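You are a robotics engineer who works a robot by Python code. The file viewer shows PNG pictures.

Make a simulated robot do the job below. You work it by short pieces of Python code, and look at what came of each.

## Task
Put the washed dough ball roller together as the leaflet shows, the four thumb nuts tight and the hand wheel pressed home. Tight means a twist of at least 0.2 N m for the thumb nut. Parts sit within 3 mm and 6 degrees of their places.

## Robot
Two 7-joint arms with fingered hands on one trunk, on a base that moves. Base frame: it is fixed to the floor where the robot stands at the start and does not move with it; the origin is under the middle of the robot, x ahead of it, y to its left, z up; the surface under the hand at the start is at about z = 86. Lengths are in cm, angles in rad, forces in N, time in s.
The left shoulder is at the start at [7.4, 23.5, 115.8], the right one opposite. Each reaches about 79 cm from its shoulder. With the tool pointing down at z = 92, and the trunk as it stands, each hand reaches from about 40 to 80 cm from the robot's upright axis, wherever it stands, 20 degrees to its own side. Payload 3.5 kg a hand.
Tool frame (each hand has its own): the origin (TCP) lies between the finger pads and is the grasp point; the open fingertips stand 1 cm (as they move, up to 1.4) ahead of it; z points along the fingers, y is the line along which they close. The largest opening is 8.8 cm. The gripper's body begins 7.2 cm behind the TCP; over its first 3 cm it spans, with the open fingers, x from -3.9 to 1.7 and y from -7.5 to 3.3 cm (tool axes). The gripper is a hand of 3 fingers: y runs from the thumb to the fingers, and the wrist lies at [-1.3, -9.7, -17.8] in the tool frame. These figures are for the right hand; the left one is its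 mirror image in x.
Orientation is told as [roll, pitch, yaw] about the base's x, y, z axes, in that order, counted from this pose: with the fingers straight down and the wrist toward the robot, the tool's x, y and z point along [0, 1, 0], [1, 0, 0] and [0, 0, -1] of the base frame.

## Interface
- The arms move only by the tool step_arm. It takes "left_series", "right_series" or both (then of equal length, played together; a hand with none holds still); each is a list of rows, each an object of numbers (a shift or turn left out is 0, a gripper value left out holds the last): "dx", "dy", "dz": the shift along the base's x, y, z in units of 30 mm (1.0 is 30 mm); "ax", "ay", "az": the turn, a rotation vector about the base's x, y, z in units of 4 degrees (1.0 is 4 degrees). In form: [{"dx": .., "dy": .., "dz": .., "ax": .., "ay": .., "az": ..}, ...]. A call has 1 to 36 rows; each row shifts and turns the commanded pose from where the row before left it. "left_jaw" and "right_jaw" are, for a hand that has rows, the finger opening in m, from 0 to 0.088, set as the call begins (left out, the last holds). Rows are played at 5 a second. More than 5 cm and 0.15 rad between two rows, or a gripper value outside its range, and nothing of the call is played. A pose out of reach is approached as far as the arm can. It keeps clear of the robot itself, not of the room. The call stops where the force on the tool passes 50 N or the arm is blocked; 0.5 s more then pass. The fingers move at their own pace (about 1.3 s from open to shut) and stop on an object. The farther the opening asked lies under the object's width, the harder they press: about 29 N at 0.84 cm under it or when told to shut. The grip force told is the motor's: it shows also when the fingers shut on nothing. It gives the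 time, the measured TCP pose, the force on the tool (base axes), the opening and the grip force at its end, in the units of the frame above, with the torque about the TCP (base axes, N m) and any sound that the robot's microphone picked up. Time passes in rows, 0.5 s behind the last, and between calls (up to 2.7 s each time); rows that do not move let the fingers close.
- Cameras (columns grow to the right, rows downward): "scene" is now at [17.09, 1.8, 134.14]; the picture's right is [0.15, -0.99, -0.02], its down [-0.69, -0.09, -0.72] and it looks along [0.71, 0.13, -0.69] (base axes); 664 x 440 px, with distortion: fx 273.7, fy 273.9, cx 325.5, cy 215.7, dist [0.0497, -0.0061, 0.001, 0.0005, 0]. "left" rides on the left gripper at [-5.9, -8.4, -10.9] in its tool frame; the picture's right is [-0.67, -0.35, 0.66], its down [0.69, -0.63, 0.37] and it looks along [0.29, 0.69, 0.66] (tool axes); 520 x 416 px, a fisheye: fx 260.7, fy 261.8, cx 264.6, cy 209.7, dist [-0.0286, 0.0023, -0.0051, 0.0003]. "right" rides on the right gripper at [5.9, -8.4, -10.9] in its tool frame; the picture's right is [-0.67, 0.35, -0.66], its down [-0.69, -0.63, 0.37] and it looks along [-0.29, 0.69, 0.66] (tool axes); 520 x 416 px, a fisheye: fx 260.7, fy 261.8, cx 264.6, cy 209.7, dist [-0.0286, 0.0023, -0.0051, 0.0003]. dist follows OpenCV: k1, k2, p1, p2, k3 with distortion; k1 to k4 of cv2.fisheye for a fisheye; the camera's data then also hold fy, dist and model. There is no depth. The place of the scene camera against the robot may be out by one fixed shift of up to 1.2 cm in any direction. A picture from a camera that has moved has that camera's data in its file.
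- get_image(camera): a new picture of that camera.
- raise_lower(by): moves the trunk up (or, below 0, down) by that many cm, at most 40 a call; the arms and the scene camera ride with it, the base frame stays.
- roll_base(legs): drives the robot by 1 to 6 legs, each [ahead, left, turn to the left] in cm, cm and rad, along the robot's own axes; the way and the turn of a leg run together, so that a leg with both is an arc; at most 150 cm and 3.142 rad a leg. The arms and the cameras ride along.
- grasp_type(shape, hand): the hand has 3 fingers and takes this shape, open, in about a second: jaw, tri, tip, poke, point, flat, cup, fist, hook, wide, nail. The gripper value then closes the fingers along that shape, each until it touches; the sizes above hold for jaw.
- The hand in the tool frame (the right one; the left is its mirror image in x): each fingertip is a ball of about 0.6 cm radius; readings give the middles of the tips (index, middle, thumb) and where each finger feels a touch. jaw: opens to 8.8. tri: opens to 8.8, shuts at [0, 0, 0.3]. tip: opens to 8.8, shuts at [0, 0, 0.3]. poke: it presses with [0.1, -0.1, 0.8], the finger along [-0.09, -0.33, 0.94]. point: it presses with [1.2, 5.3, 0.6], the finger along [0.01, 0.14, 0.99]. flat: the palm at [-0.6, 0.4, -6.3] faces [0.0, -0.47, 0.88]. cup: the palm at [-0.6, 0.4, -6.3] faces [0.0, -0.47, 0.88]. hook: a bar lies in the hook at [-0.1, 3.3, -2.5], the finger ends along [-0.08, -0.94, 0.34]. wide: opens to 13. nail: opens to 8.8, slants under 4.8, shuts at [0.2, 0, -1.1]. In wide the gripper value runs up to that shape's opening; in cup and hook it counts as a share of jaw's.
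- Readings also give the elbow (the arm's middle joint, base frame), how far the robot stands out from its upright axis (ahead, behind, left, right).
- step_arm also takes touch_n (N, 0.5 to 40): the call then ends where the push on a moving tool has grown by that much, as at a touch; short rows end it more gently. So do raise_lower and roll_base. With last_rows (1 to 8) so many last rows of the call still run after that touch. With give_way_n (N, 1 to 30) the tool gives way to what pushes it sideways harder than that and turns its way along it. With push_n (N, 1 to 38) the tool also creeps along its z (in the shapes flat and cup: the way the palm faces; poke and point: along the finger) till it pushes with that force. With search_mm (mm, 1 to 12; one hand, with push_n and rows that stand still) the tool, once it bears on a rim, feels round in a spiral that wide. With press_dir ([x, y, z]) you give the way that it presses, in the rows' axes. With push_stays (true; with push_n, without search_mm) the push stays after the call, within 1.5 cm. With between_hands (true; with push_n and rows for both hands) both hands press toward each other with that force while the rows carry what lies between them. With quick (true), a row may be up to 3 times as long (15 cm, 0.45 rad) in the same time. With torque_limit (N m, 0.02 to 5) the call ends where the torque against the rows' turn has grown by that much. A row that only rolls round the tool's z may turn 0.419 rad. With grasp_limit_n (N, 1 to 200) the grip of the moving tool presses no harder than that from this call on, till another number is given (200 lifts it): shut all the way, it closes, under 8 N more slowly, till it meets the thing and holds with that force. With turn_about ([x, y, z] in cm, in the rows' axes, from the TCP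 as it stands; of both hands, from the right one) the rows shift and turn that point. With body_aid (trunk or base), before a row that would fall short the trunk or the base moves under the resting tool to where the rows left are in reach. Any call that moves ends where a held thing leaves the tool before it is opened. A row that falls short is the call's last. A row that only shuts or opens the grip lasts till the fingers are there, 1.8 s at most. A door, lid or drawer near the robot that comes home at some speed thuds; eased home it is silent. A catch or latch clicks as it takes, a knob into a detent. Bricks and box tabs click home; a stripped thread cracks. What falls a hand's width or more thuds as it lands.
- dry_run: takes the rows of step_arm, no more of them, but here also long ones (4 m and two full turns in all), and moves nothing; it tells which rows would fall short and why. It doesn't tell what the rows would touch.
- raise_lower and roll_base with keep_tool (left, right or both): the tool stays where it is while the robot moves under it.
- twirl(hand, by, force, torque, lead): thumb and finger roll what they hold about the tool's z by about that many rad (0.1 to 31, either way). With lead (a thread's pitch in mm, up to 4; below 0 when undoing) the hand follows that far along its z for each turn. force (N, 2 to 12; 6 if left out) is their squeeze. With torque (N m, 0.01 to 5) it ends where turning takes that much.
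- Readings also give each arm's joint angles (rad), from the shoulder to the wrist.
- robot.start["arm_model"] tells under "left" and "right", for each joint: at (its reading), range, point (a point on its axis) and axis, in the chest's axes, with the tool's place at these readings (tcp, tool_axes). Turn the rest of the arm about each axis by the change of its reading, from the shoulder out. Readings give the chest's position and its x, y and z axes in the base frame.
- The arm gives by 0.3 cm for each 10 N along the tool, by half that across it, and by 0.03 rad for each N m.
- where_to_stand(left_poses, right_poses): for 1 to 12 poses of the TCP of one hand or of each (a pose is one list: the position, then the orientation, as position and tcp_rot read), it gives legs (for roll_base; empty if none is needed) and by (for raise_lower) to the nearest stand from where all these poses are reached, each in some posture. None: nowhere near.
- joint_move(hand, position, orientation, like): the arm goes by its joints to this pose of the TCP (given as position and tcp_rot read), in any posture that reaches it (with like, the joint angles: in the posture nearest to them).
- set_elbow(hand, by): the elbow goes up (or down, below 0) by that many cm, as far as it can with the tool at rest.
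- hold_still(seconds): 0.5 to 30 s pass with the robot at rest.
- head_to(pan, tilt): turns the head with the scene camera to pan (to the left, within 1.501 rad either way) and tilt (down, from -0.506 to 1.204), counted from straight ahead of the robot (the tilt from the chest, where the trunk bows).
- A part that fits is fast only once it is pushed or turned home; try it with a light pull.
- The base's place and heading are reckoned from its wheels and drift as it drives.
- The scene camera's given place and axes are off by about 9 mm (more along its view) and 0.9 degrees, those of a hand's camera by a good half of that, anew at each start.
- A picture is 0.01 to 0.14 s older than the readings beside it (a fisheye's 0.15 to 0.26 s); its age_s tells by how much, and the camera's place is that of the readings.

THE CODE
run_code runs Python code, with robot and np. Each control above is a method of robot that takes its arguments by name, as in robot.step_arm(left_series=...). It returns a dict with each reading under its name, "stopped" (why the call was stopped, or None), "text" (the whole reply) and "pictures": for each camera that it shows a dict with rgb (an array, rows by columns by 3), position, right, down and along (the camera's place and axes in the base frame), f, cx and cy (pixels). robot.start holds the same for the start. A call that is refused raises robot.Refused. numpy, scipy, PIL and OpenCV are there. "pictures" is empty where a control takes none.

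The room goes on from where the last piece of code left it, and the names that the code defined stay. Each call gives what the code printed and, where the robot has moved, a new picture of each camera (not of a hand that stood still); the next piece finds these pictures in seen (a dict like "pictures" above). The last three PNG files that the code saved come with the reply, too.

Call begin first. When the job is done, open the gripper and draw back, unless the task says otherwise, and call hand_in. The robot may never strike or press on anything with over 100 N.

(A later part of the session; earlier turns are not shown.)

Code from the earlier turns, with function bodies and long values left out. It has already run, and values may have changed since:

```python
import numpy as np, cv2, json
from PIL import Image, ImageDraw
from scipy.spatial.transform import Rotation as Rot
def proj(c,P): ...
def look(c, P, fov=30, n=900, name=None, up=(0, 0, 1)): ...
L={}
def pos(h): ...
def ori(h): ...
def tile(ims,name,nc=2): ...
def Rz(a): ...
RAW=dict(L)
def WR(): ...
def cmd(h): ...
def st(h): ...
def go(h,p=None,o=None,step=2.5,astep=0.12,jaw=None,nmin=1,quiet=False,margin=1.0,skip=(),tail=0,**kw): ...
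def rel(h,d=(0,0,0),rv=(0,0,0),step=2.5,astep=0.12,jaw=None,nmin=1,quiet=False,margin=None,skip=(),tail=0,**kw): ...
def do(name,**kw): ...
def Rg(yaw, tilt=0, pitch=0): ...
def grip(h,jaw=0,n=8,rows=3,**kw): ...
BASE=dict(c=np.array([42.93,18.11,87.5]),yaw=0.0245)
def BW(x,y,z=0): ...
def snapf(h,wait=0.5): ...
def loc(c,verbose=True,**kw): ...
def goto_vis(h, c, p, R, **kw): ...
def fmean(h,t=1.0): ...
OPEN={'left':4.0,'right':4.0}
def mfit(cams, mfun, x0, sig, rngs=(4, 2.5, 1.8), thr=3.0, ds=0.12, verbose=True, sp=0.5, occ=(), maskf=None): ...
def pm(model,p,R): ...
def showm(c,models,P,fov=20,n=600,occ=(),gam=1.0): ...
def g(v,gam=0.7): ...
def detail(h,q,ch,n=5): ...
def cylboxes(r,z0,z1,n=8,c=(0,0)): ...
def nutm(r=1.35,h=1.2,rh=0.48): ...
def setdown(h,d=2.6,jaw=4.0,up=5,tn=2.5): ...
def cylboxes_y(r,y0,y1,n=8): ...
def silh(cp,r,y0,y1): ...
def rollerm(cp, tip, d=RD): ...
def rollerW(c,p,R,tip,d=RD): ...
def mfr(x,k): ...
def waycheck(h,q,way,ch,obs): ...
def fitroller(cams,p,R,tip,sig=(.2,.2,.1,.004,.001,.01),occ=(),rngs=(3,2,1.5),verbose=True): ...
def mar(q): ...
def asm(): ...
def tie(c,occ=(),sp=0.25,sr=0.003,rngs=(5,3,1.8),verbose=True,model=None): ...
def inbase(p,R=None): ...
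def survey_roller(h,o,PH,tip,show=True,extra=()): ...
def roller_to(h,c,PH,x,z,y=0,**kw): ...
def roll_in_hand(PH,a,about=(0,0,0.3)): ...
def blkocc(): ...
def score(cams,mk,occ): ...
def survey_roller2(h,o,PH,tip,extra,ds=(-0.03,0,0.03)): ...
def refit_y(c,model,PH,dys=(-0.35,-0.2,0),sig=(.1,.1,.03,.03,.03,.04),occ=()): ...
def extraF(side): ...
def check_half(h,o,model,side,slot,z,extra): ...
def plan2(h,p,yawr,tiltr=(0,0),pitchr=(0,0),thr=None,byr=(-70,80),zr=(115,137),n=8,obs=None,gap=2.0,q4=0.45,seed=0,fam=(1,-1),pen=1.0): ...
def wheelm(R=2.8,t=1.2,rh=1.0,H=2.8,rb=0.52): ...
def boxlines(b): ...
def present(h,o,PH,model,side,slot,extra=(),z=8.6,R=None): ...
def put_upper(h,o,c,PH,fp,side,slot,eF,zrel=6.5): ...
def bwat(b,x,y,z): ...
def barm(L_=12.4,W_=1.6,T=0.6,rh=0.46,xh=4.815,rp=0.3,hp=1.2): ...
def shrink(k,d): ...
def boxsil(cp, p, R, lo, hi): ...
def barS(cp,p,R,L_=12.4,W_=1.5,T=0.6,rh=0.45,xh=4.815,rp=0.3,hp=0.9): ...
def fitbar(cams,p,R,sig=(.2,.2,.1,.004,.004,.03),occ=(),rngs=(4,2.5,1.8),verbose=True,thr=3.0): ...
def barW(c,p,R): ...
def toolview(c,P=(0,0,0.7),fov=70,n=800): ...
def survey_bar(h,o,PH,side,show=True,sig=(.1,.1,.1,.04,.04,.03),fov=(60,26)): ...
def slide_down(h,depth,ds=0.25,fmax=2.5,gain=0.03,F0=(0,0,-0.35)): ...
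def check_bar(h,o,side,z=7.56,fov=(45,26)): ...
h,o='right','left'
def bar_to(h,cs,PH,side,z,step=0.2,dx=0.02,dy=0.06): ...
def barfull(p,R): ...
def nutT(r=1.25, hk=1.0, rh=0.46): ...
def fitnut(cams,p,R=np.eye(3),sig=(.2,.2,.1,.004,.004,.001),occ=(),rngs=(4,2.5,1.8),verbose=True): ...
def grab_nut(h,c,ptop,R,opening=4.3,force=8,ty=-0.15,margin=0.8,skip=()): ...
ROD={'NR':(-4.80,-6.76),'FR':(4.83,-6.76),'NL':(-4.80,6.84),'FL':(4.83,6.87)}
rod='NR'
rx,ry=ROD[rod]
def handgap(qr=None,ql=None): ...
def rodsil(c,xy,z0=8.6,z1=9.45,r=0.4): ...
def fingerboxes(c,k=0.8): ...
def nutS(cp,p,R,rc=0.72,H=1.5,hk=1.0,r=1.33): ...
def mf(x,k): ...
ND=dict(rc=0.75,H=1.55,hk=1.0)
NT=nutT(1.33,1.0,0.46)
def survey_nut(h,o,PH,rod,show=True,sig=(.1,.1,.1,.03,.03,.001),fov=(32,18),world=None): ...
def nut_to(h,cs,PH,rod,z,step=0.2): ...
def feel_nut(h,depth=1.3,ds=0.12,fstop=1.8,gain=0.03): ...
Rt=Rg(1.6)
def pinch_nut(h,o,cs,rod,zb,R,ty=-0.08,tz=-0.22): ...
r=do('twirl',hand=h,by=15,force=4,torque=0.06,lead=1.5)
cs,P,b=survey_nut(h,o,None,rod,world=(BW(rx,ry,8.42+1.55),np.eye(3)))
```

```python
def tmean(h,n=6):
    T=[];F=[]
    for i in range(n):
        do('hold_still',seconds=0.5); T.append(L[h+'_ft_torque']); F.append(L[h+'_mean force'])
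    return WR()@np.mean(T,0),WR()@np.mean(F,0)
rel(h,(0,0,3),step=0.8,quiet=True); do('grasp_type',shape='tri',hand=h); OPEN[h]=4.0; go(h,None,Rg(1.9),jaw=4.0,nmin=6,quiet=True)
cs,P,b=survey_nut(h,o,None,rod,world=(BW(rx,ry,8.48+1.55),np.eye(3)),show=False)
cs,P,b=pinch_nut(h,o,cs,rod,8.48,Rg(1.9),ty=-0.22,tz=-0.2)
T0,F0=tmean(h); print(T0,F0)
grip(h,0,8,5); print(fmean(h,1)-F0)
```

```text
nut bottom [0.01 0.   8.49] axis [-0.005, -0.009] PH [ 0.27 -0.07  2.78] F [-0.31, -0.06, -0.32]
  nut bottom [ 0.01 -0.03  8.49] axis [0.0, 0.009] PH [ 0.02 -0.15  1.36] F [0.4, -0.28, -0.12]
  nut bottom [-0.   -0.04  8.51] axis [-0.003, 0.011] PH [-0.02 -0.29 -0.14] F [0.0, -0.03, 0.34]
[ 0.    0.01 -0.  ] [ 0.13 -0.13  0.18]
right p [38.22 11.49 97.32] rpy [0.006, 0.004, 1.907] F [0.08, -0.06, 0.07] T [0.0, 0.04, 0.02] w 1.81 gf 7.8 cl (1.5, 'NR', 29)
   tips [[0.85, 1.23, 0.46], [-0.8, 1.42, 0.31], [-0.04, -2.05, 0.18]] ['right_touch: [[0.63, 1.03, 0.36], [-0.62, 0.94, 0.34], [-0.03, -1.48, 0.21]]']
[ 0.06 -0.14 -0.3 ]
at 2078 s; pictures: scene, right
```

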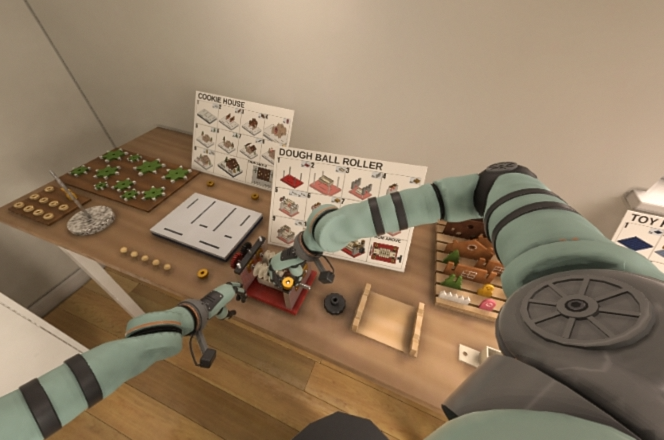

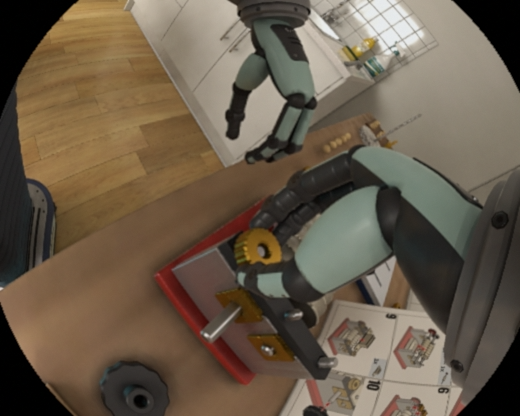

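```python
def machine_pose(cams,occ=(),verbose=False,rngs=(4,2.5,1.8),sig=(.3,.3,.05,.002,.002,.02),show=None):
    sg,bx=asm(); c0=BASE['c']
    def m(x,k):
        Q=Rot.from_rotvec(x[3:]).as_matrix(); t=c0-Q@c0+x[:3]
        return [np.array(l)@Q.T+t for l in sg],[(Q@b[0]+t,Q@b[1],b[2]) for b in bx]
    x=mfit(cams,m,np.zeros(6),sig,rngs=rngs,occ=list(occ),ds=0.3,verbose=verbose)
    if show: tile([showm(c,[m(x,0)],c0+[0,0,4],show,800,gam=.7) for c in cams],'a.png')
    return x
def mp(o): x=machine_pose([loc(snapf(o,0),verbose=False)]); return np.round([x[0],x[1],x[5]],3).tolist()
print(mp(o))
grip(h,0,22,5); T1,F1=tmean(h,4); print(T1,F1)
def turn_step(h,a,cen=(0,-0.25,0)):
    R=cmd(h)[1]; c_=R@np.array(cen); d=c_-Rz(a)@c_
    return rel(h,d,rv=(0,0,a),astep=0.03,quiet=True)
tot=0
for i in range(8):
    turn_step(h,-0.06); tot+=0.06; T,F=tmean(h,3); print('%.2f'%tot,'Tz %.3f'%(T[2]-T0[2]),F-F0,mp(o),L['right_fingertips'])
    if T[2]-T0[2]>0.2: break
```

```text
[0.1, -0.061, 0.005]
right p [38.2  11.47 97.31] rpy [0.006, 0.004, 1.91] F [-0.33, -0.71, 0.08] T [0.0, -0.01, 0.0] w 1.53 gf 22.0 cl (1.5, 'NR', 29)
   tips [[0.69, 1.18, 0.3], [-0.68, 1.2, 0.28], [-0.03, -1.92, 0.4]] ['right_touch: [[0.47, 1.0, 0.29], [-0.48, 0.99, 0.47], [0.03, -1.47, 0.27]]']
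[ 0.   -0.02  0.04] [-0.67 -0.89 -0.  ]
0.06 Tz 0.052 [-0.47 -0.55 -0.12] [0.1, -0.052, 0.006] [[0.87, 1.19, 0.43], [-0.67, 1.34, 0.34], [-0.09, -1.9, 0.21]]
0.12 Tz 0.158 [-1.11 -0.83 -0.04] [0.126, -0.042, 0.005] [[0.85, 1.2, 0.38], [-0.94, 1.08, 0.28], [0.19, -1.8, 0.26]]
0.18 Tz 0.098 [1.11 1.19 0.08] [0.103, -0.033, 0.008] [[0.85, 1.2, 0.38], [-0.82, 1.22, 0.3], [-0.04, -1.75, 0.29]]
0.24 Tz 0.142 [ 1.64  1.3  -0.04] [0.108, -0.035, 0.007] [[0.85, 1.2, 0.38], [-0.82, 1.22, 0.3], [-0.09, -1.75, 0.23]]
0.30 Tz 0.168 [1.63 1.2  1.16] [0.101, -0.04, 0.008] [[0.72, 1.26, 0.38], [-0.82, 1.22, 0.3], [-0.11, -1.82, 0.19]]
0.36 Tz 0.192 [0.37 0.79 2.12] [0.097, -0.047, 0.007] [[0.71, 1.32, 0.38], [-0.82, 1.22, 0.3], [-0.03, -1.73, 0.15]]
0.42 Tz 0.195 [ 2.22  1.22 -0.16] [0.087, -0.031, 0.01] [[0.71, 1.32, 0.38], [-0.82, 1.22, 0.3], [-0.03, -1.73, 0.15]]
0.48 Tz 0.222 [0.21 0.28 1.15] [0.129, -0.034, 0.004] [[0.71, 1.32, 0.38], [-0.94, 1.23, 0.32], [-0.06, -1.77, 0.21]]
at 2099 s; pictures: scene, right
```

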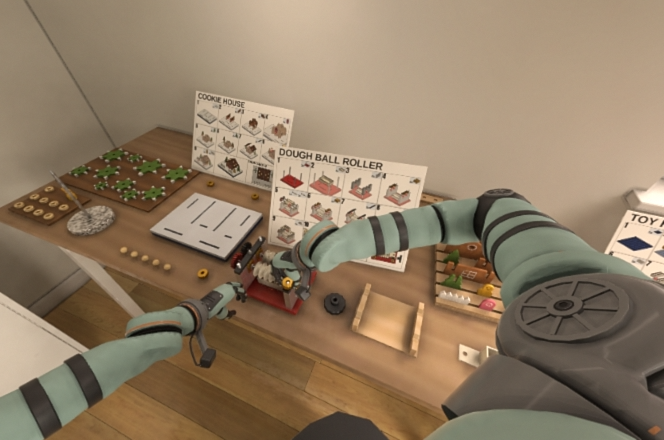

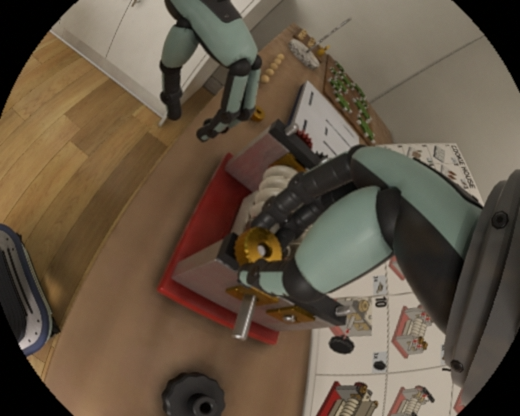

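```python
for i in range(8):
    turn_step(h,-0.06); tot+=0.06; T,F=tmean(h,4); m_=mp(o); print('%.2f'%tot,'Tz %.3f'%(T[2]-T0[2]),F-F0,m_,handgap()[0])
    if T[2]-T0[2]>0.32 or m_[2]<-0.02: break
```

```text
0.54 Tz 0.197 [-0.71 -0.19 -0.28] [0.096, -0.057, 0.002] 6.7
0.60 Tz 0.217 [-0.84 -0.18  1.31] [0.108, -0.044, 0.003] 6.8
0.66 Tz 0.167 [ 0.57 -1.12  1.11] [0.102, -0.064, 0.002] 7.2
0.72 Tz 0.202 [-0.1  -0.66 -0.14] [0.103, -0.059, 0.004] 7.3
0.78 Tz 0.227 [ 0.23 -0.75 -0.  ] [0.092, -0.051, 0.007] 7.5
0.84 Tz 0.264 [ 1.19 -3.6   0.29] [0.15, -0.06, 0.002] 7.8
0.90 Tz 0.282 [ 2.32 -2.85 -0.12] [0.131, -0.041, 0.005] 8.0
0.96 Tz 0.289 [ 2.35 -2.03 -0.23] [0.113, -0.049, 0.006] 8.2
at 2120 s; pictures: scene, right
```

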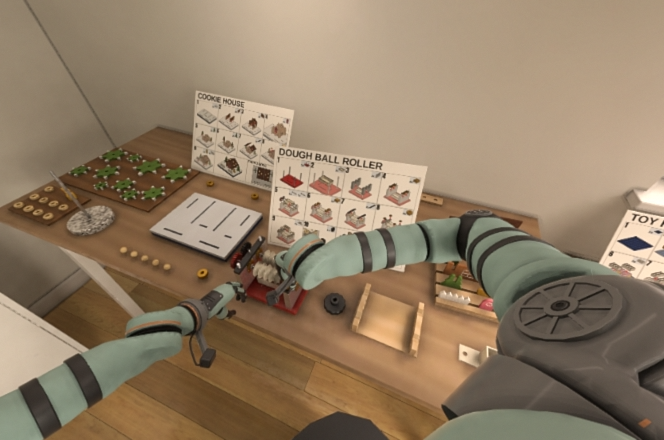

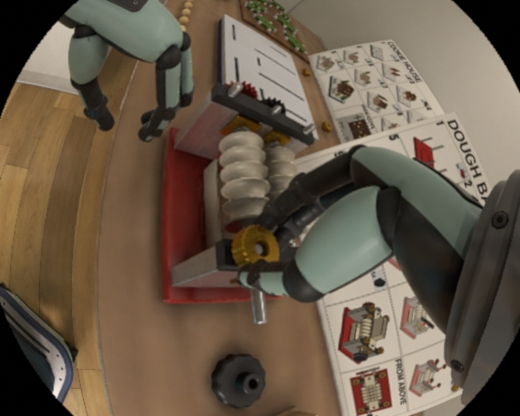

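```python
def knurl(c,cen=(0,-0.25,-0.2),sg=1):
    a0=np.arctan2(-8.4,5.9*sg); A=a0+np.linspace(-0.9,1.3,440)*sg; Z=np.linspace(-0.1,1.0,60)
    AA,ZZ=np.meshgrid(A,Z); P=np.c_[cen[0]+1.32*np.cos(AA.ravel()),cen[1]+1.32*np.sin(AA.ravel()),cen[2]+ZZ.ravel()]
    uv=proj(c,c['tcp']+P@c['R'].T).astype(np.float32)
    return cv2.remap(c['rgb'],uv[:,0].reshape(AA.shape),uv[:,1].reshape(AA.shape),cv2.INTER_CUBIC)
K=[knurl(snapf(h,0))]
for i in range(5):
    turn_step(h,-0.06); tot+=0.06; T,F=tmean(h,4); m_=mp(o); K.append(knurl(snapf(h,0))); print('%.2f'%tot,'Tz %.3f'%(T[2]-T0[2]),F-F0,m_,handgap()[0])
    if T[2]-T0[2]>0.35 or m_[2]<-0.02: break
im=np.vstack(K).astype(float); im=np.clip((im-im.mean())*2.5+128,0,255).astype(np.uint8)
Image.fromarray(im).resize((im.shape[1]*3,im.shape[0]*2),Image.BICUBIC).save('a.png')
```

```text
1.02 Tz 0.292 [ 0.95 -5.67  0.68] [0.124, -0.046, 0.005] 8.4
1.08 Tz 0.309 [ 2.09 -5.8  -0.08] [0.137, -0.049, 0.004] 8.6
1.14 Tz 0.024 [ 5.79  8.65 -0.27] [0.092, -0.053, 0.004] 8.5
1.20 Tz 0.007 [14.2   8.48  0.61] [0.091, -0.058, 0.004] 8.2
1.26 Tz 0.012 [13.2   8.81  0.1 ] [0.078, -0.054, 0.004] 7.6
at 2134 s; pictures: scene, right, a.png
```

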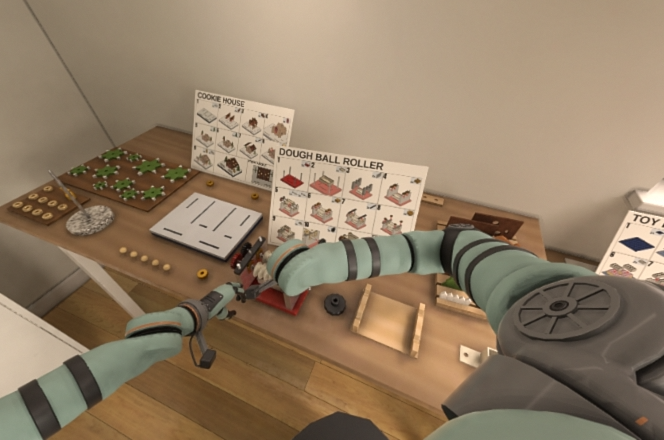

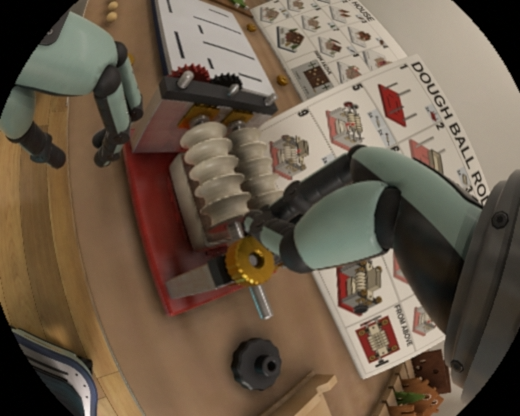

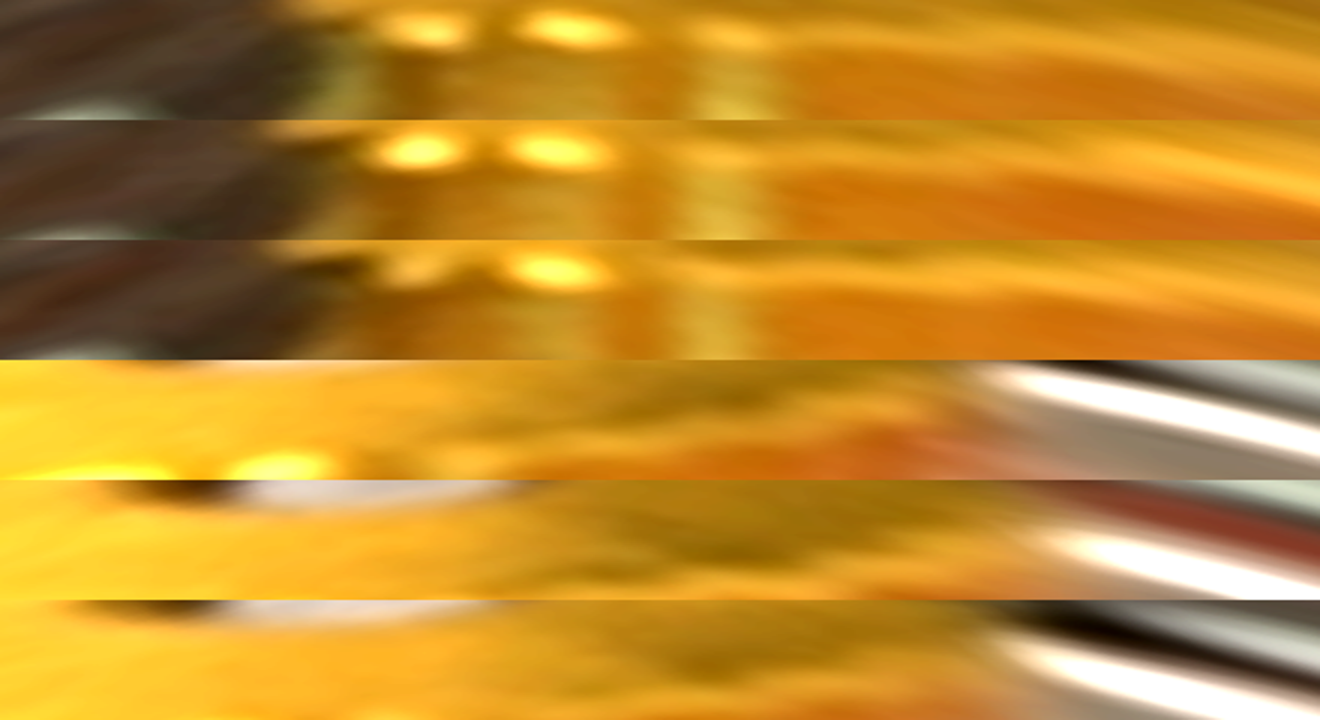

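```python
st(h); print(L['right_fingertips'],L.get('right_touch'))
c=snapf(h,0); c2=snapf(o,0); pn=BW(rx,ry,9.6)
print('nut in tool',c['R'].T@(pn-c['tcp']), 'F tool',c['R'].T@F)
tile([g(look(c,pn,45,800),.7),g(look(c2,pn,30,800),.7)],'a.png')
```

```text
right p [39.24 11.7  97.47] rpy [0.007, -0.001, 0.641] F [13.06, 8.95, 0.04] T [0.09, -0.11, 0.02] w 0.01 gf 22.5 cl (0.9, 'NR', 30)
[[0.84, 0.53, 0.34], [-0.82, 0.34, 0.3], [1.48, 0.61, -0.42]] [None, [-0.42, 0.11, 0.67], None]
nut in tool [ 0.1  -0.95  0.49] F tool [-1.02 15.88 -0.26]
at 2134 s; pictures: a.png
```

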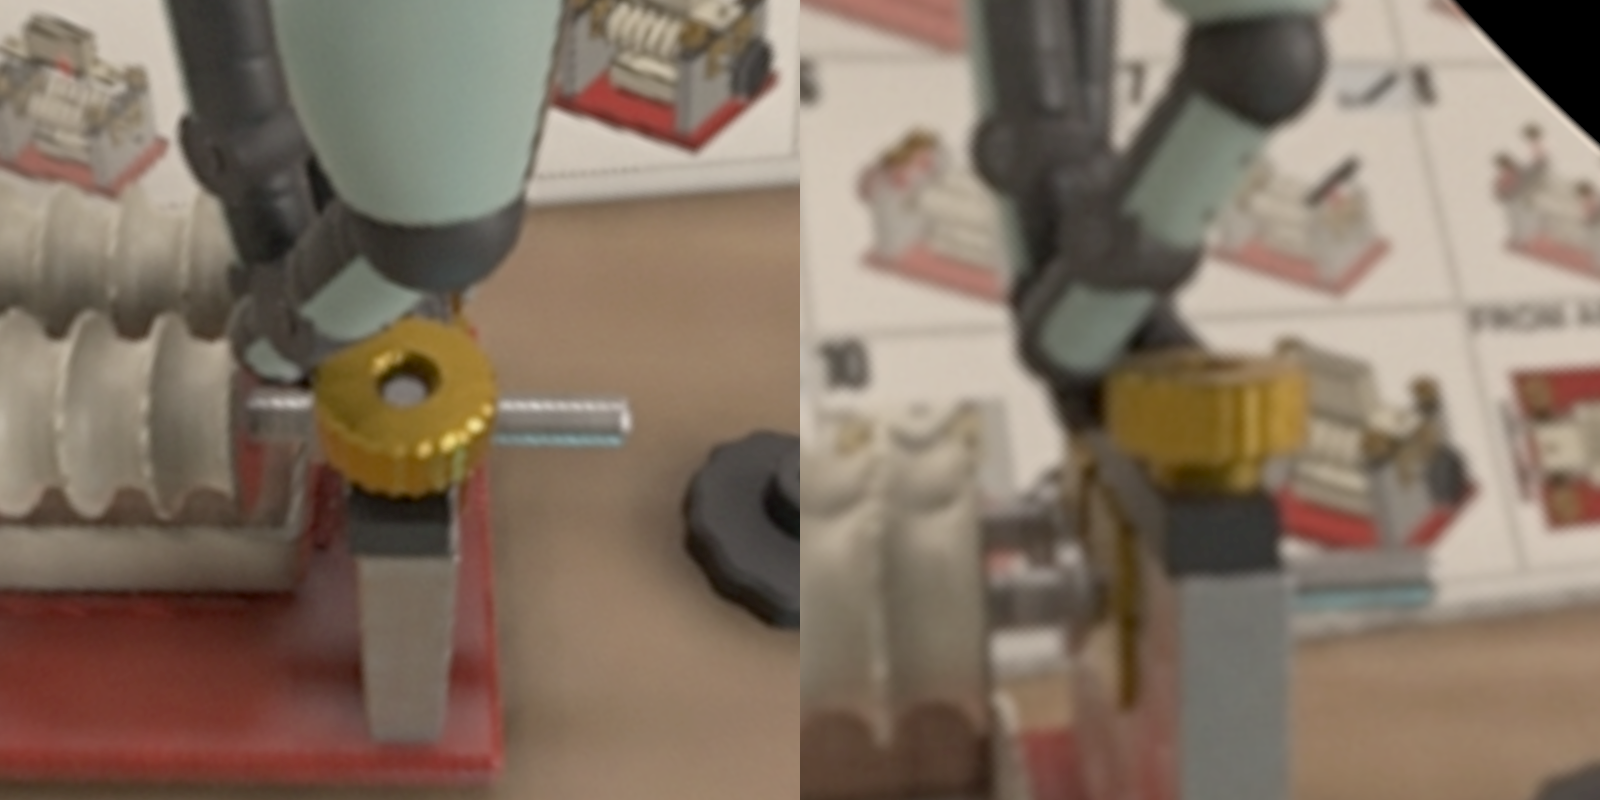

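```python
rel(h,ori(h)@np.array([0,0.9,0]),step=0.15); print(L.get('right_touch'))
rel(h,(0,0,3.5),step=0.5,touch_n=5); rel(h,jaw=4.0,nmin=6); print(L['right_fingertips'])
go(h,BW(rx,ry,14),Rg(1.6),quiet=True)
cs,P,b=survey_nut(h,o,None,rod,world=(BW(rx,ry,8.48+1.55),np.eye(3)),fov=(40,30)); print(mp(o))
```

```text
>> stopped in row 2 (right hand): the held thing left the tool; the commanded pose is now the measured one
right p [39.5  11.7  97.61] rpy [0.005, -0.005, 0.641] F [8.7, 6.3, -3.2] T [0.01, -0.03, 0.01] w 0.01 gf 22.2 cl (0.8, 'NR', 30)
[None, [-0.48, -0.18, 0.48], None]
right p [ 39.07  11.57 101.06] rpy [0.007, 0.002, 0.644] F [0.5, 0.7, -0.1] T [0.01, 0.0, -0.02] w 0.01 gf 21.8 cl (4.0, 'NR', 30)
right p [ 39.06  11.56 101.08] rpy [0.007, 0.0, 0.644] F [-0.12, -0.08, -0.11] T [0.02, -0.02, -0.02] w 3.85 gf 0.0 cl (4.0, 'NR', 30)
[[0.7, 2.64, 0.24], [-0.67, 2.58, 0.29], [0.02, -2.76, 0.29]]
  nut bottom [ 0.05 -0.03  8.48] axis [0.001, 0.011] PH [-0.23 -0.1   3.95] F [-0.09, -0.31, 0.2]
[0.087, -0.056, 0.004]
at 2142 s; pictures: scene, right, a.png
```

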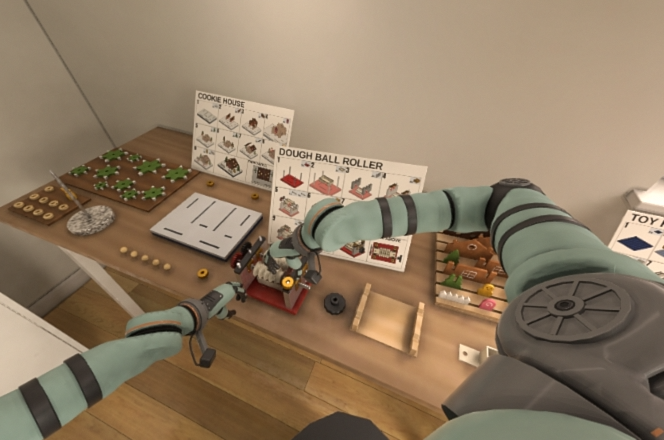

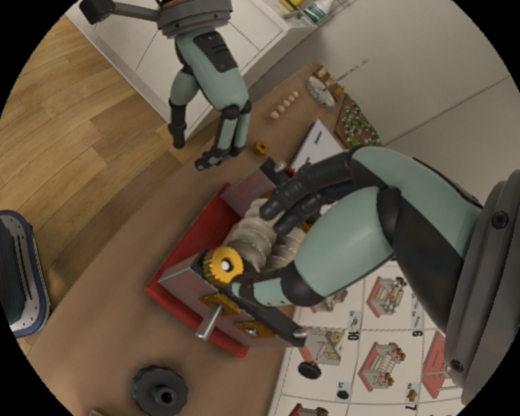

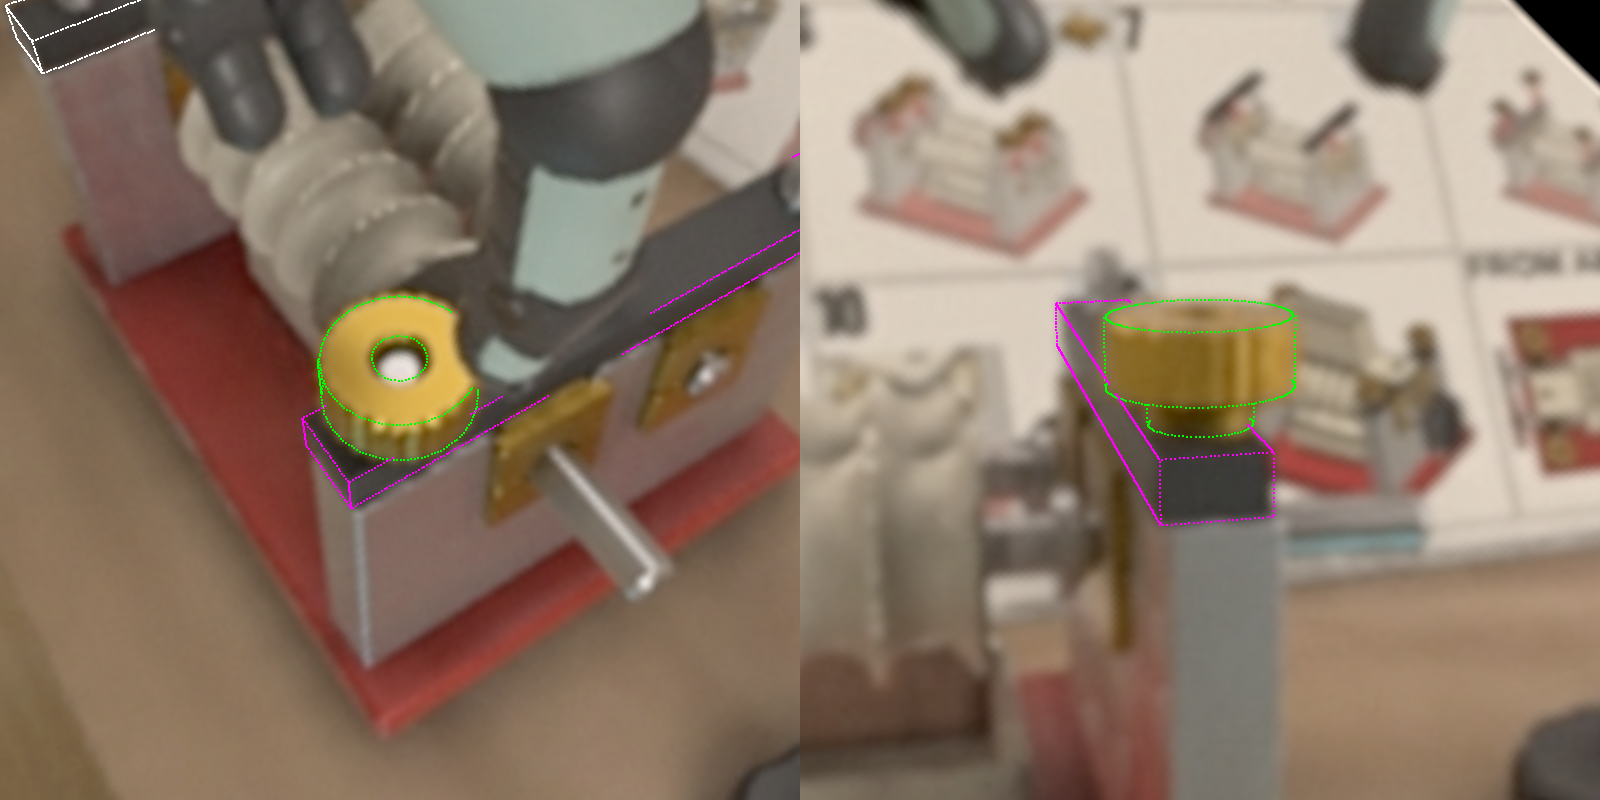

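```python
do('grasp_type',shape='tip',hand=h); OPEN[h]=3.7; go(h,None,Rg(1.7),jaw=3.7,nmin=6,quiet=True,grasp_limit_n=200)
cs,P,b=survey_nut(h,o,None,rod,world=(BW(rx,ry,8.48+1.55),np.eye(3)),show=False)
cs,P,b=pinch_nut(h,o,cs,rod,8.48,Rg(1.7))
k0=knurl(snapf(h,0),cen=P[0]); t0=L['time_s']
r=do('twirl',hand=h,by=1.5,force=12,torque=0.28,lead=1.5); st(h); print(L['time_s']-t0,L['right_fingertips'])
cs,P,b=survey_nut(h,o,None,rod,world=(BW(rx,ry,8.48+1.55),np.eye(3))); print(mp(o))
```

```text
nut bottom [ 0.03 -0.02  8.47] axis [-0.004, 0.004] PH [-0.27 -0.07  3.96] F [0.09, -0.07, -0.37]
  nut bottom [-0.01 -0.02  8.5 ] axis [0.001, -0.004] PH [ 0.04 -0.13  1.46] F [-0.05, -0.05, 0.14]
  nut bottom [ 0.03 -0.04  8.49] axis [0.01, 0.011] PH [-0.04 -0.04 -0.42] F [0.0, -0.13, 0.15]
  nut bottom [ 0.03 -0.04  8.5 ] axis [0.012, 0.007] PH [ 0.   -0.13 -0.23] F [-0.25, -0.14, 0.04]
  >> fingers rolled: 1.484 | strokes: 3
right p [38.11 11.27 97.29] rpy [-0.002, 0.006, 1.063] F [0.2, 0.22, 0.34] T [-0.04, -0.01, 0.02] w 3.15 gf 0.0 cl (1.2, 'NR', 29)
16.5 [[-0.03, 2.15, 0.35], [-0.71, -0.31, -4.12], [-0.08, -2.15, 0.15]]
  nut bottom [-0.03  0.02  8.5 ] axis [0.01, -0.002] PH [-0.03 -0.06 -0.27] F [0.19, -0.04, -0.16]
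[0.107, -0.043, 0.004]
at 2168 s; pictures: scene, right, a.png
```

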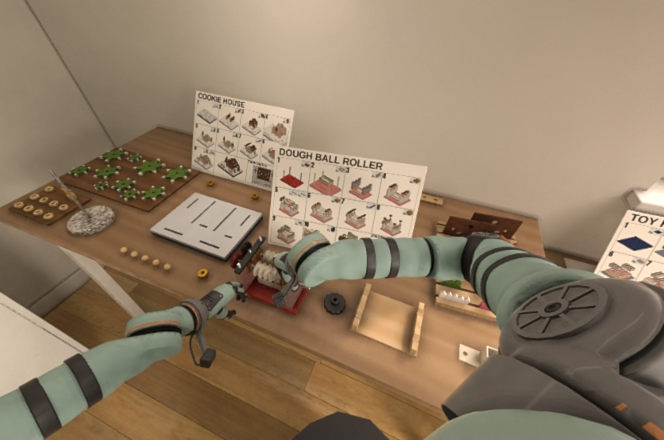

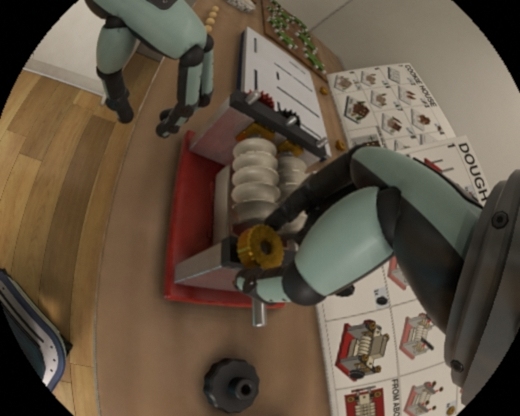

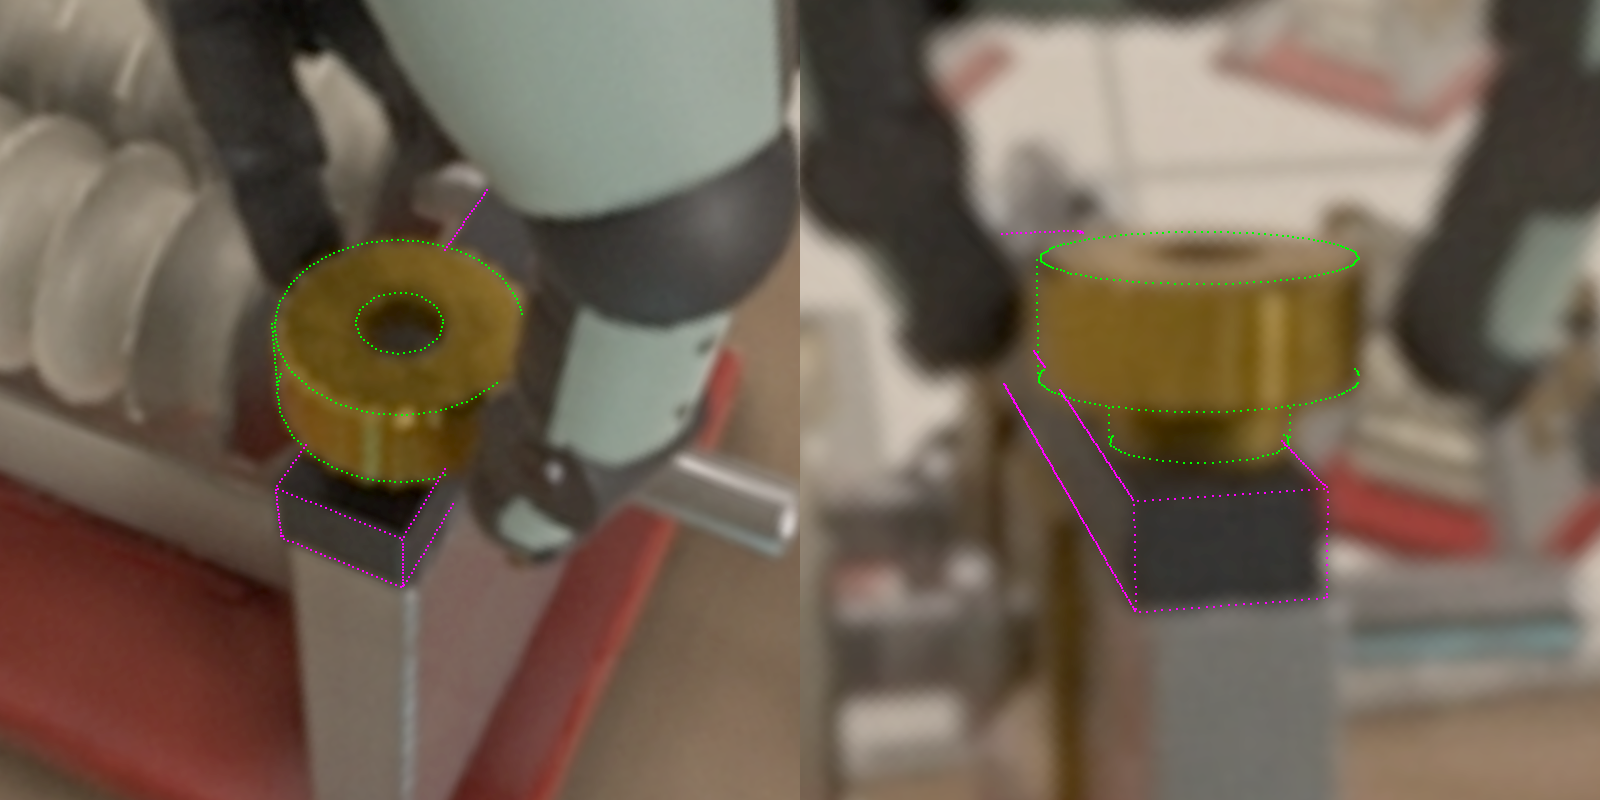

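```python
def knurlW(c,pc,a0,span=1.0,n=400):
    A=a0+np.linspace(-span,span,n); Z=np.linspace(0.12,-1.0,50); AA,ZZ=np.meshgrid(A,Z)
    P=pc+np.c_[1.32*np.cos(AA.ravel()),1.32*np.sin(AA.ravel()),ZZ.ravel()]
    uv=proj(c,P).astype(np.float32)
    return cv2.remap(c['rgb'],uv[:,0].reshape(AA.shape),uv[:,1].reshape(AA.shape),cv2.INTER_CUBIC)
def strips(K,name='a.png'):
    out=[]
    for k in K:
        f=cv2.cvtColor(k,cv2.COLOR_RGB2GRAY).astype(np.float32); f=f-cv2.GaussianBlur(f,(0,0),sigmaX=25,sigmaY=1); out.append(np.clip(128+f*8,0,255)); out.append(np.zeros((2,f.shape[1])))
    im=np.vstack(out).astype(np.uint8); Image.fromarray(im).resize((im.shape[1]*3,int(im.shape[0]*1.5)),Image.BICUBIC).save(name)
def tighten(h,o,rod,target=0.30,N=22,nmax=14,da=0.04,yaw_stop=None):
    T0,F0=tmean(h,5); grip(h,0,8,4); grip(h,0,N,4); sg=1 if h=='right' else -1
    pc=BW(*ROD[rod],8.48+1.55); K=[]; tot=0; best=0
    def shot():
        c=tie(loc(snapf(o,0),verbose=False),pm(NT,pc,np.eye(3))[1],verbose=False); d=np.array(c['position'])-pc; K.append(knurlW(c,pc,np.arctan2(d[1],d[0])))
    shot()
    for i in range(nmax):
        turn_step(h,-da); tot+=da; T,F=tmean(h,3); F=F-F0; tz=T[2]-T0[2]; tips=np.array(L[h+'_fingertips']); best=max(best,tz); shot()
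        print('%.2f'%tot,'Tz %.3f'%tz,'F tool',ori(h).T@F,'thumb',tips[2],'w',L[h+'_gripper_width'])
        if tz>=target or abs(tips[2][0])>0.4 or L[h+'_gripper_width']<1.2: break
        if np.linalg.norm(F)>1.5: rel(h,np.clip(F*0.015,-.06,.06),quiet=True)
    T,F=tmean(h,6); print('  hold Tz %.3f'%(T[2]-T0[2]))
    rel(h,jaw=4.0,nmin=5,quiet=True); OPEN[h]=4.0; shot(); strips(K); return best
def totri(h,o,rod,R):
    rel(h,(0,0,3),step=0.8,quiet=True); do('grasp_type',shape='tri',hand=h); OPEN[h]=4.0; go(h,None,R,jaw=4.0,nmin=6,quiet=True)
    cs,P,b=survey_nut(h,o,None,rod,world=(BW(*ROD[rod],8.48+1.55),np.eye(3)),show=False)
    return pinch_nut(h,o,cs,rod,8.48,R,ty=-0.25,tz=-0.22)
cs,P,b=totri(h,o,rod,Rg(1.7))
tighten(h,o,rod)
```

```text
nut bottom [-0.01 -0.02  8.5 ] axis [0.006, 0.008] PH [-0.05 -0.06  2.89] F [-0.12, -0.09, -0.39]
  nut bottom [ 0.05 -0.02  8.48] axis [-0.004, -0.004] PH [-0.14 -0.33  1.34] F [0.53, -0.19, 0.11]
  nut bottom [-0.02 -0.02  8.51] axis [-0.0, 0.006] PH [ 0.17 -0.08 -0.22] F [-0.05, 0.08, -0.15]
  nut bottom [-0.01 -0.01  8.5 ] axis [0.001, 0.017] PH [ 0.02 -0.26 -0.26] F [-0.03, 0.08, 0.18]
right p [38.4  11.53 97.29] rpy [0.011, 0.0, 1.698] F [0.17, 0.3, 0.26] T [0.0, 0.0, -0.01] w 1.78 gf 5.6 cl (1.6, 'NR', 30)
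   tips [[0.68, 1.36, 0.48], [-0.72, 1.34, 0.36], [0.02, -2.04, 0.26]] ['right_touch: [[0.61, 0.91, 0.38], [-0.57, 0.88, 0.45], [-0.01, -1.61, 0.33]]']
right p [38.42 11.56 97.3 ] rpy [0.011, -0.002, 1.698] F [0.69, 0.95, 0.11] T [0.03, 0.01, 0.03] w 1.44 gf 17.6 cl (1.6, 'NR', 30)
   tips [[0.69, 1.22, 0.45], [-0.85, 1.08, 0.4], [-0.15, -1.86, 0.32]] ['right_touch: [[0.65, 0.87, 0.37], [-0.66, 0.85, 0.39], [-0.03, -1.58, 0.32]]']
0.04 Tz 0.101 F tool [ 0.06 -0.51 -1.52] thumb [-0.17 -1.9   0.27] w 1.36
0.08 Tz 0.131 F tool [ 0.96 -0.64  0.11] thumb [-0.17 -1.9   0.27] w 1.35
0.12 Tz 0.131 F tool [-2.   -0.38 -0.09] thumb [-0.27 -1.83  0.16] w 1.34
0.16 Tz 0.191 F tool [-4.07 -2.21  0.12] thumb [-0.02 -1.72  0.22] w 1.38
0.20 Tz 0.177 F tool [-5.27 -1.56  0.01] thumb [-0.1  -1.78  0.18] w 1.37
0.24 Tz 0.194 F tool [-5.17  0.26 -0.21] thumb [-0.1  -1.78  0.18] w 1.32
0.28 Tz 0.154 F tool [-4.72 -0.45  0.18] thumb [ 0.02 -1.78  0.15] w 1.22
0.32 Tz 0.057 F tool [-9.09 -1.82 -0.05] thumb [ 0.15 -1.78  0.18] w 1.22
0.36 Tz -0.086 F tool [-12.63  -1.35   0.06] thumb [-0.1  -1.58  0.18] w 1.13
  hold Tz -0.006
at 2212 s; pictures: scene, right, a.png
```

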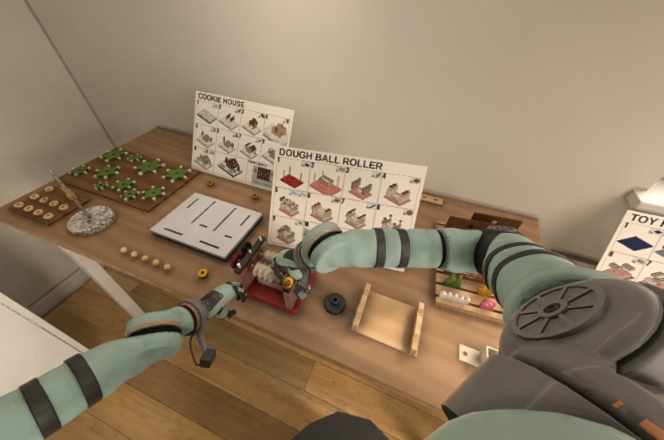

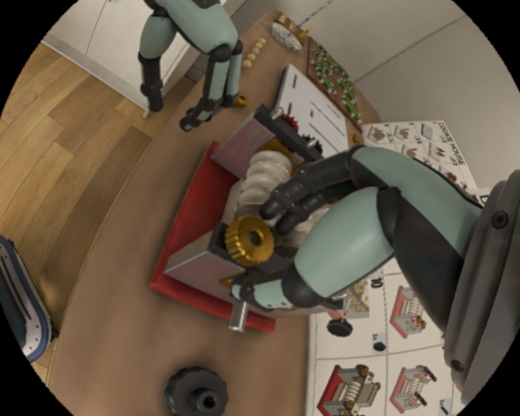

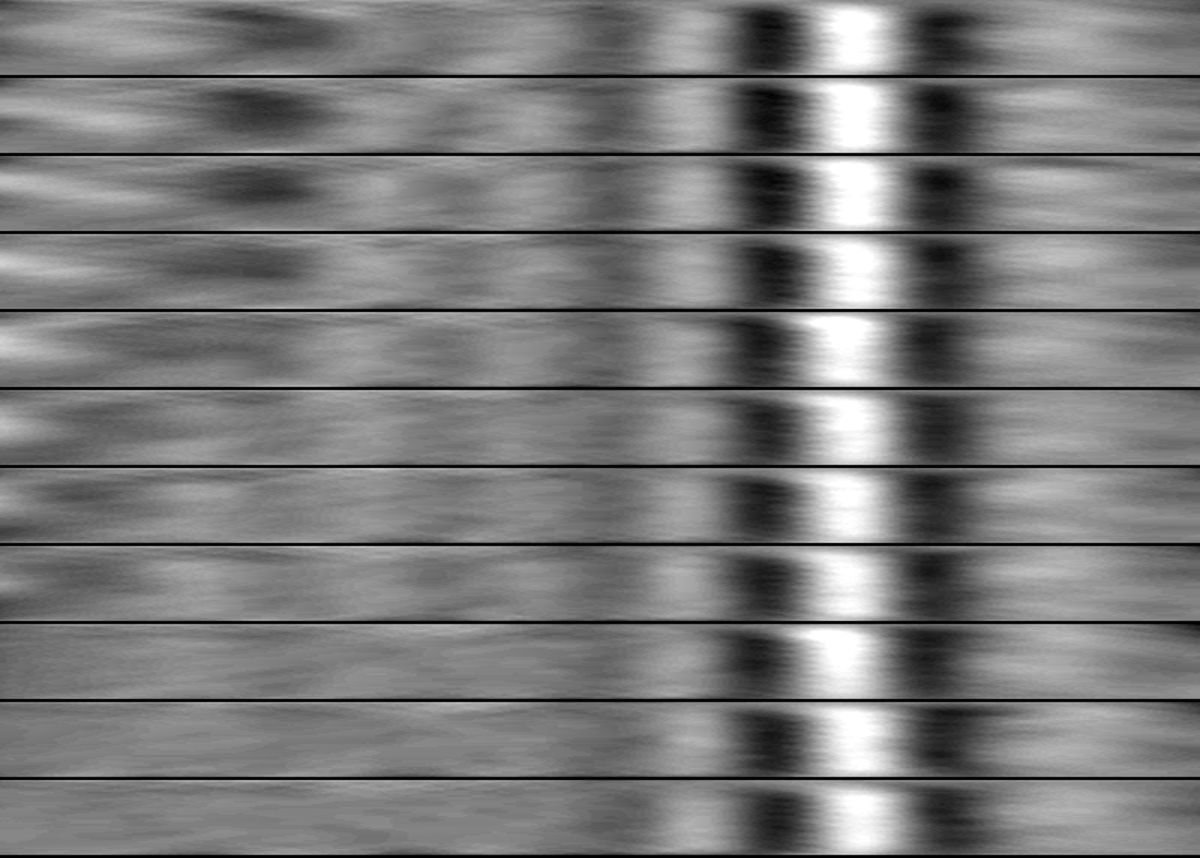

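```python
def nutshot(o,rod):
    pc=BW(*ROD[rod],8.48+1.55); c=tie(loc(snapf(o,0),verbose=False),pm(NT,pc,np.eye(3))[1],verbose=False); d=np.array(c['position'])-pc
    return knurlW(c,pc,np.arctan2(d[1],d[0]))
def wrench(h,o,rod,lim=0.30,N=26,a=0.36,da=0.04,cen=(0,-0.25,0)):
    k0=nutshot(o,rod); grip(h,0,8,5); grip(h,0,N,6); y0=L[h+'_tcp_rot'][2]
    R=cmd(h)[1]; c_=R@np.array(cen); d=c_-Rz(-a)@c_
    r=rel(h,d,rv=(0,0,-a),astep=da,torque_limit=lim); print('  turned %.3f'%(y0-L[h+'_tcp_rot'][2]),L[h+'_fingertips'])
    stop=r['stopped']; rel(h,jaw=4.0,nmin=5,quiet=True); OPEN[h]=4.0
    strips([k0,nutshot(o,rod)],'b.png'); return stop
go(h,pos(h)+[0,0,2],Rg(1.7),quiet=True)
cs,P,b=survey_nut(h,o,None,rod,world=(BW(rx,ry,8.48+1.55),np.eye(3)),show=False)
cs,P,b=pinch_nut(h,o,cs,rod,8.48,Rg(1.7),ty=-0.25,tz=-0.22)
print(wrench(h,o,rod))
```

```text
nut bottom [ 0.02 -0.03  8.48] axis [0.001, 0.009] PH [ 0.38 -0.2   1.82] F [-0.27, -0.16, -0.06]
  nut bottom [ 0.05 -0.02  8.48] axis [-0.005, -0.005] PH [-0.05 -0.21  1.32] F [-0.16, -0.12, 0.17]
  nut bottom [-0.   -0.02  8.5 ] axis [0.0, 0.014] PH [ 0.06 -0.31 -0.18] F [0.15, -0.11, -0.08]
right p [38.27 11.54 97.27] rpy [0.0, 0.0, 1.704] F [0.1, 0.16, -0.06] T [-0.01, 0.01, 0.02] w 1.89 gf 8.3 cl (1.6, 'NR', 29)
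   tips [[0.68, 1.27, 0.26], [-0.82, 1.19, 0.34], [0.04, -2.0, 0.18]] ['right_touch: [[0.66, 0.99, 0.26], [-0.7, 0.74, 0.23], [0.01, -1.55, 0.2]]']
right p [38.2  11.5  97.28] rpy [0.002, 0.0, 1.704] F [0.61, 0.05, -0.11] T [-0.03, 0.0, 0.0] w 1.44 gf 26.2 cl (1.6, 'NR', 29)
   tips [[0.56, 1.21, 0.3], [-0.91, 1.13, 0.28], [-0.21, -1.79, 0.27]] ['right_touch: [[0.62, 1.02, 0.3], [-0.8, 0.8, 0.25], [-0.15, -1.43, 0.09]]']
right p [38.4  11.36 97.46] rpy [0.003, -0.001, 1.352] F [-1.4, -0.2, -0.7] T [0.07, 0.02, 0.23] w 1.29 gf 25.7 cl (1.5, 'mrollers', 29)
  turned 0.352 [[0.56, 1.21, 0.3], [-0.98, 0.98, 0.29], [-0.65, -1.74, 0.11]]
None
at 2225 s; pictures: scene, right, b.png
```

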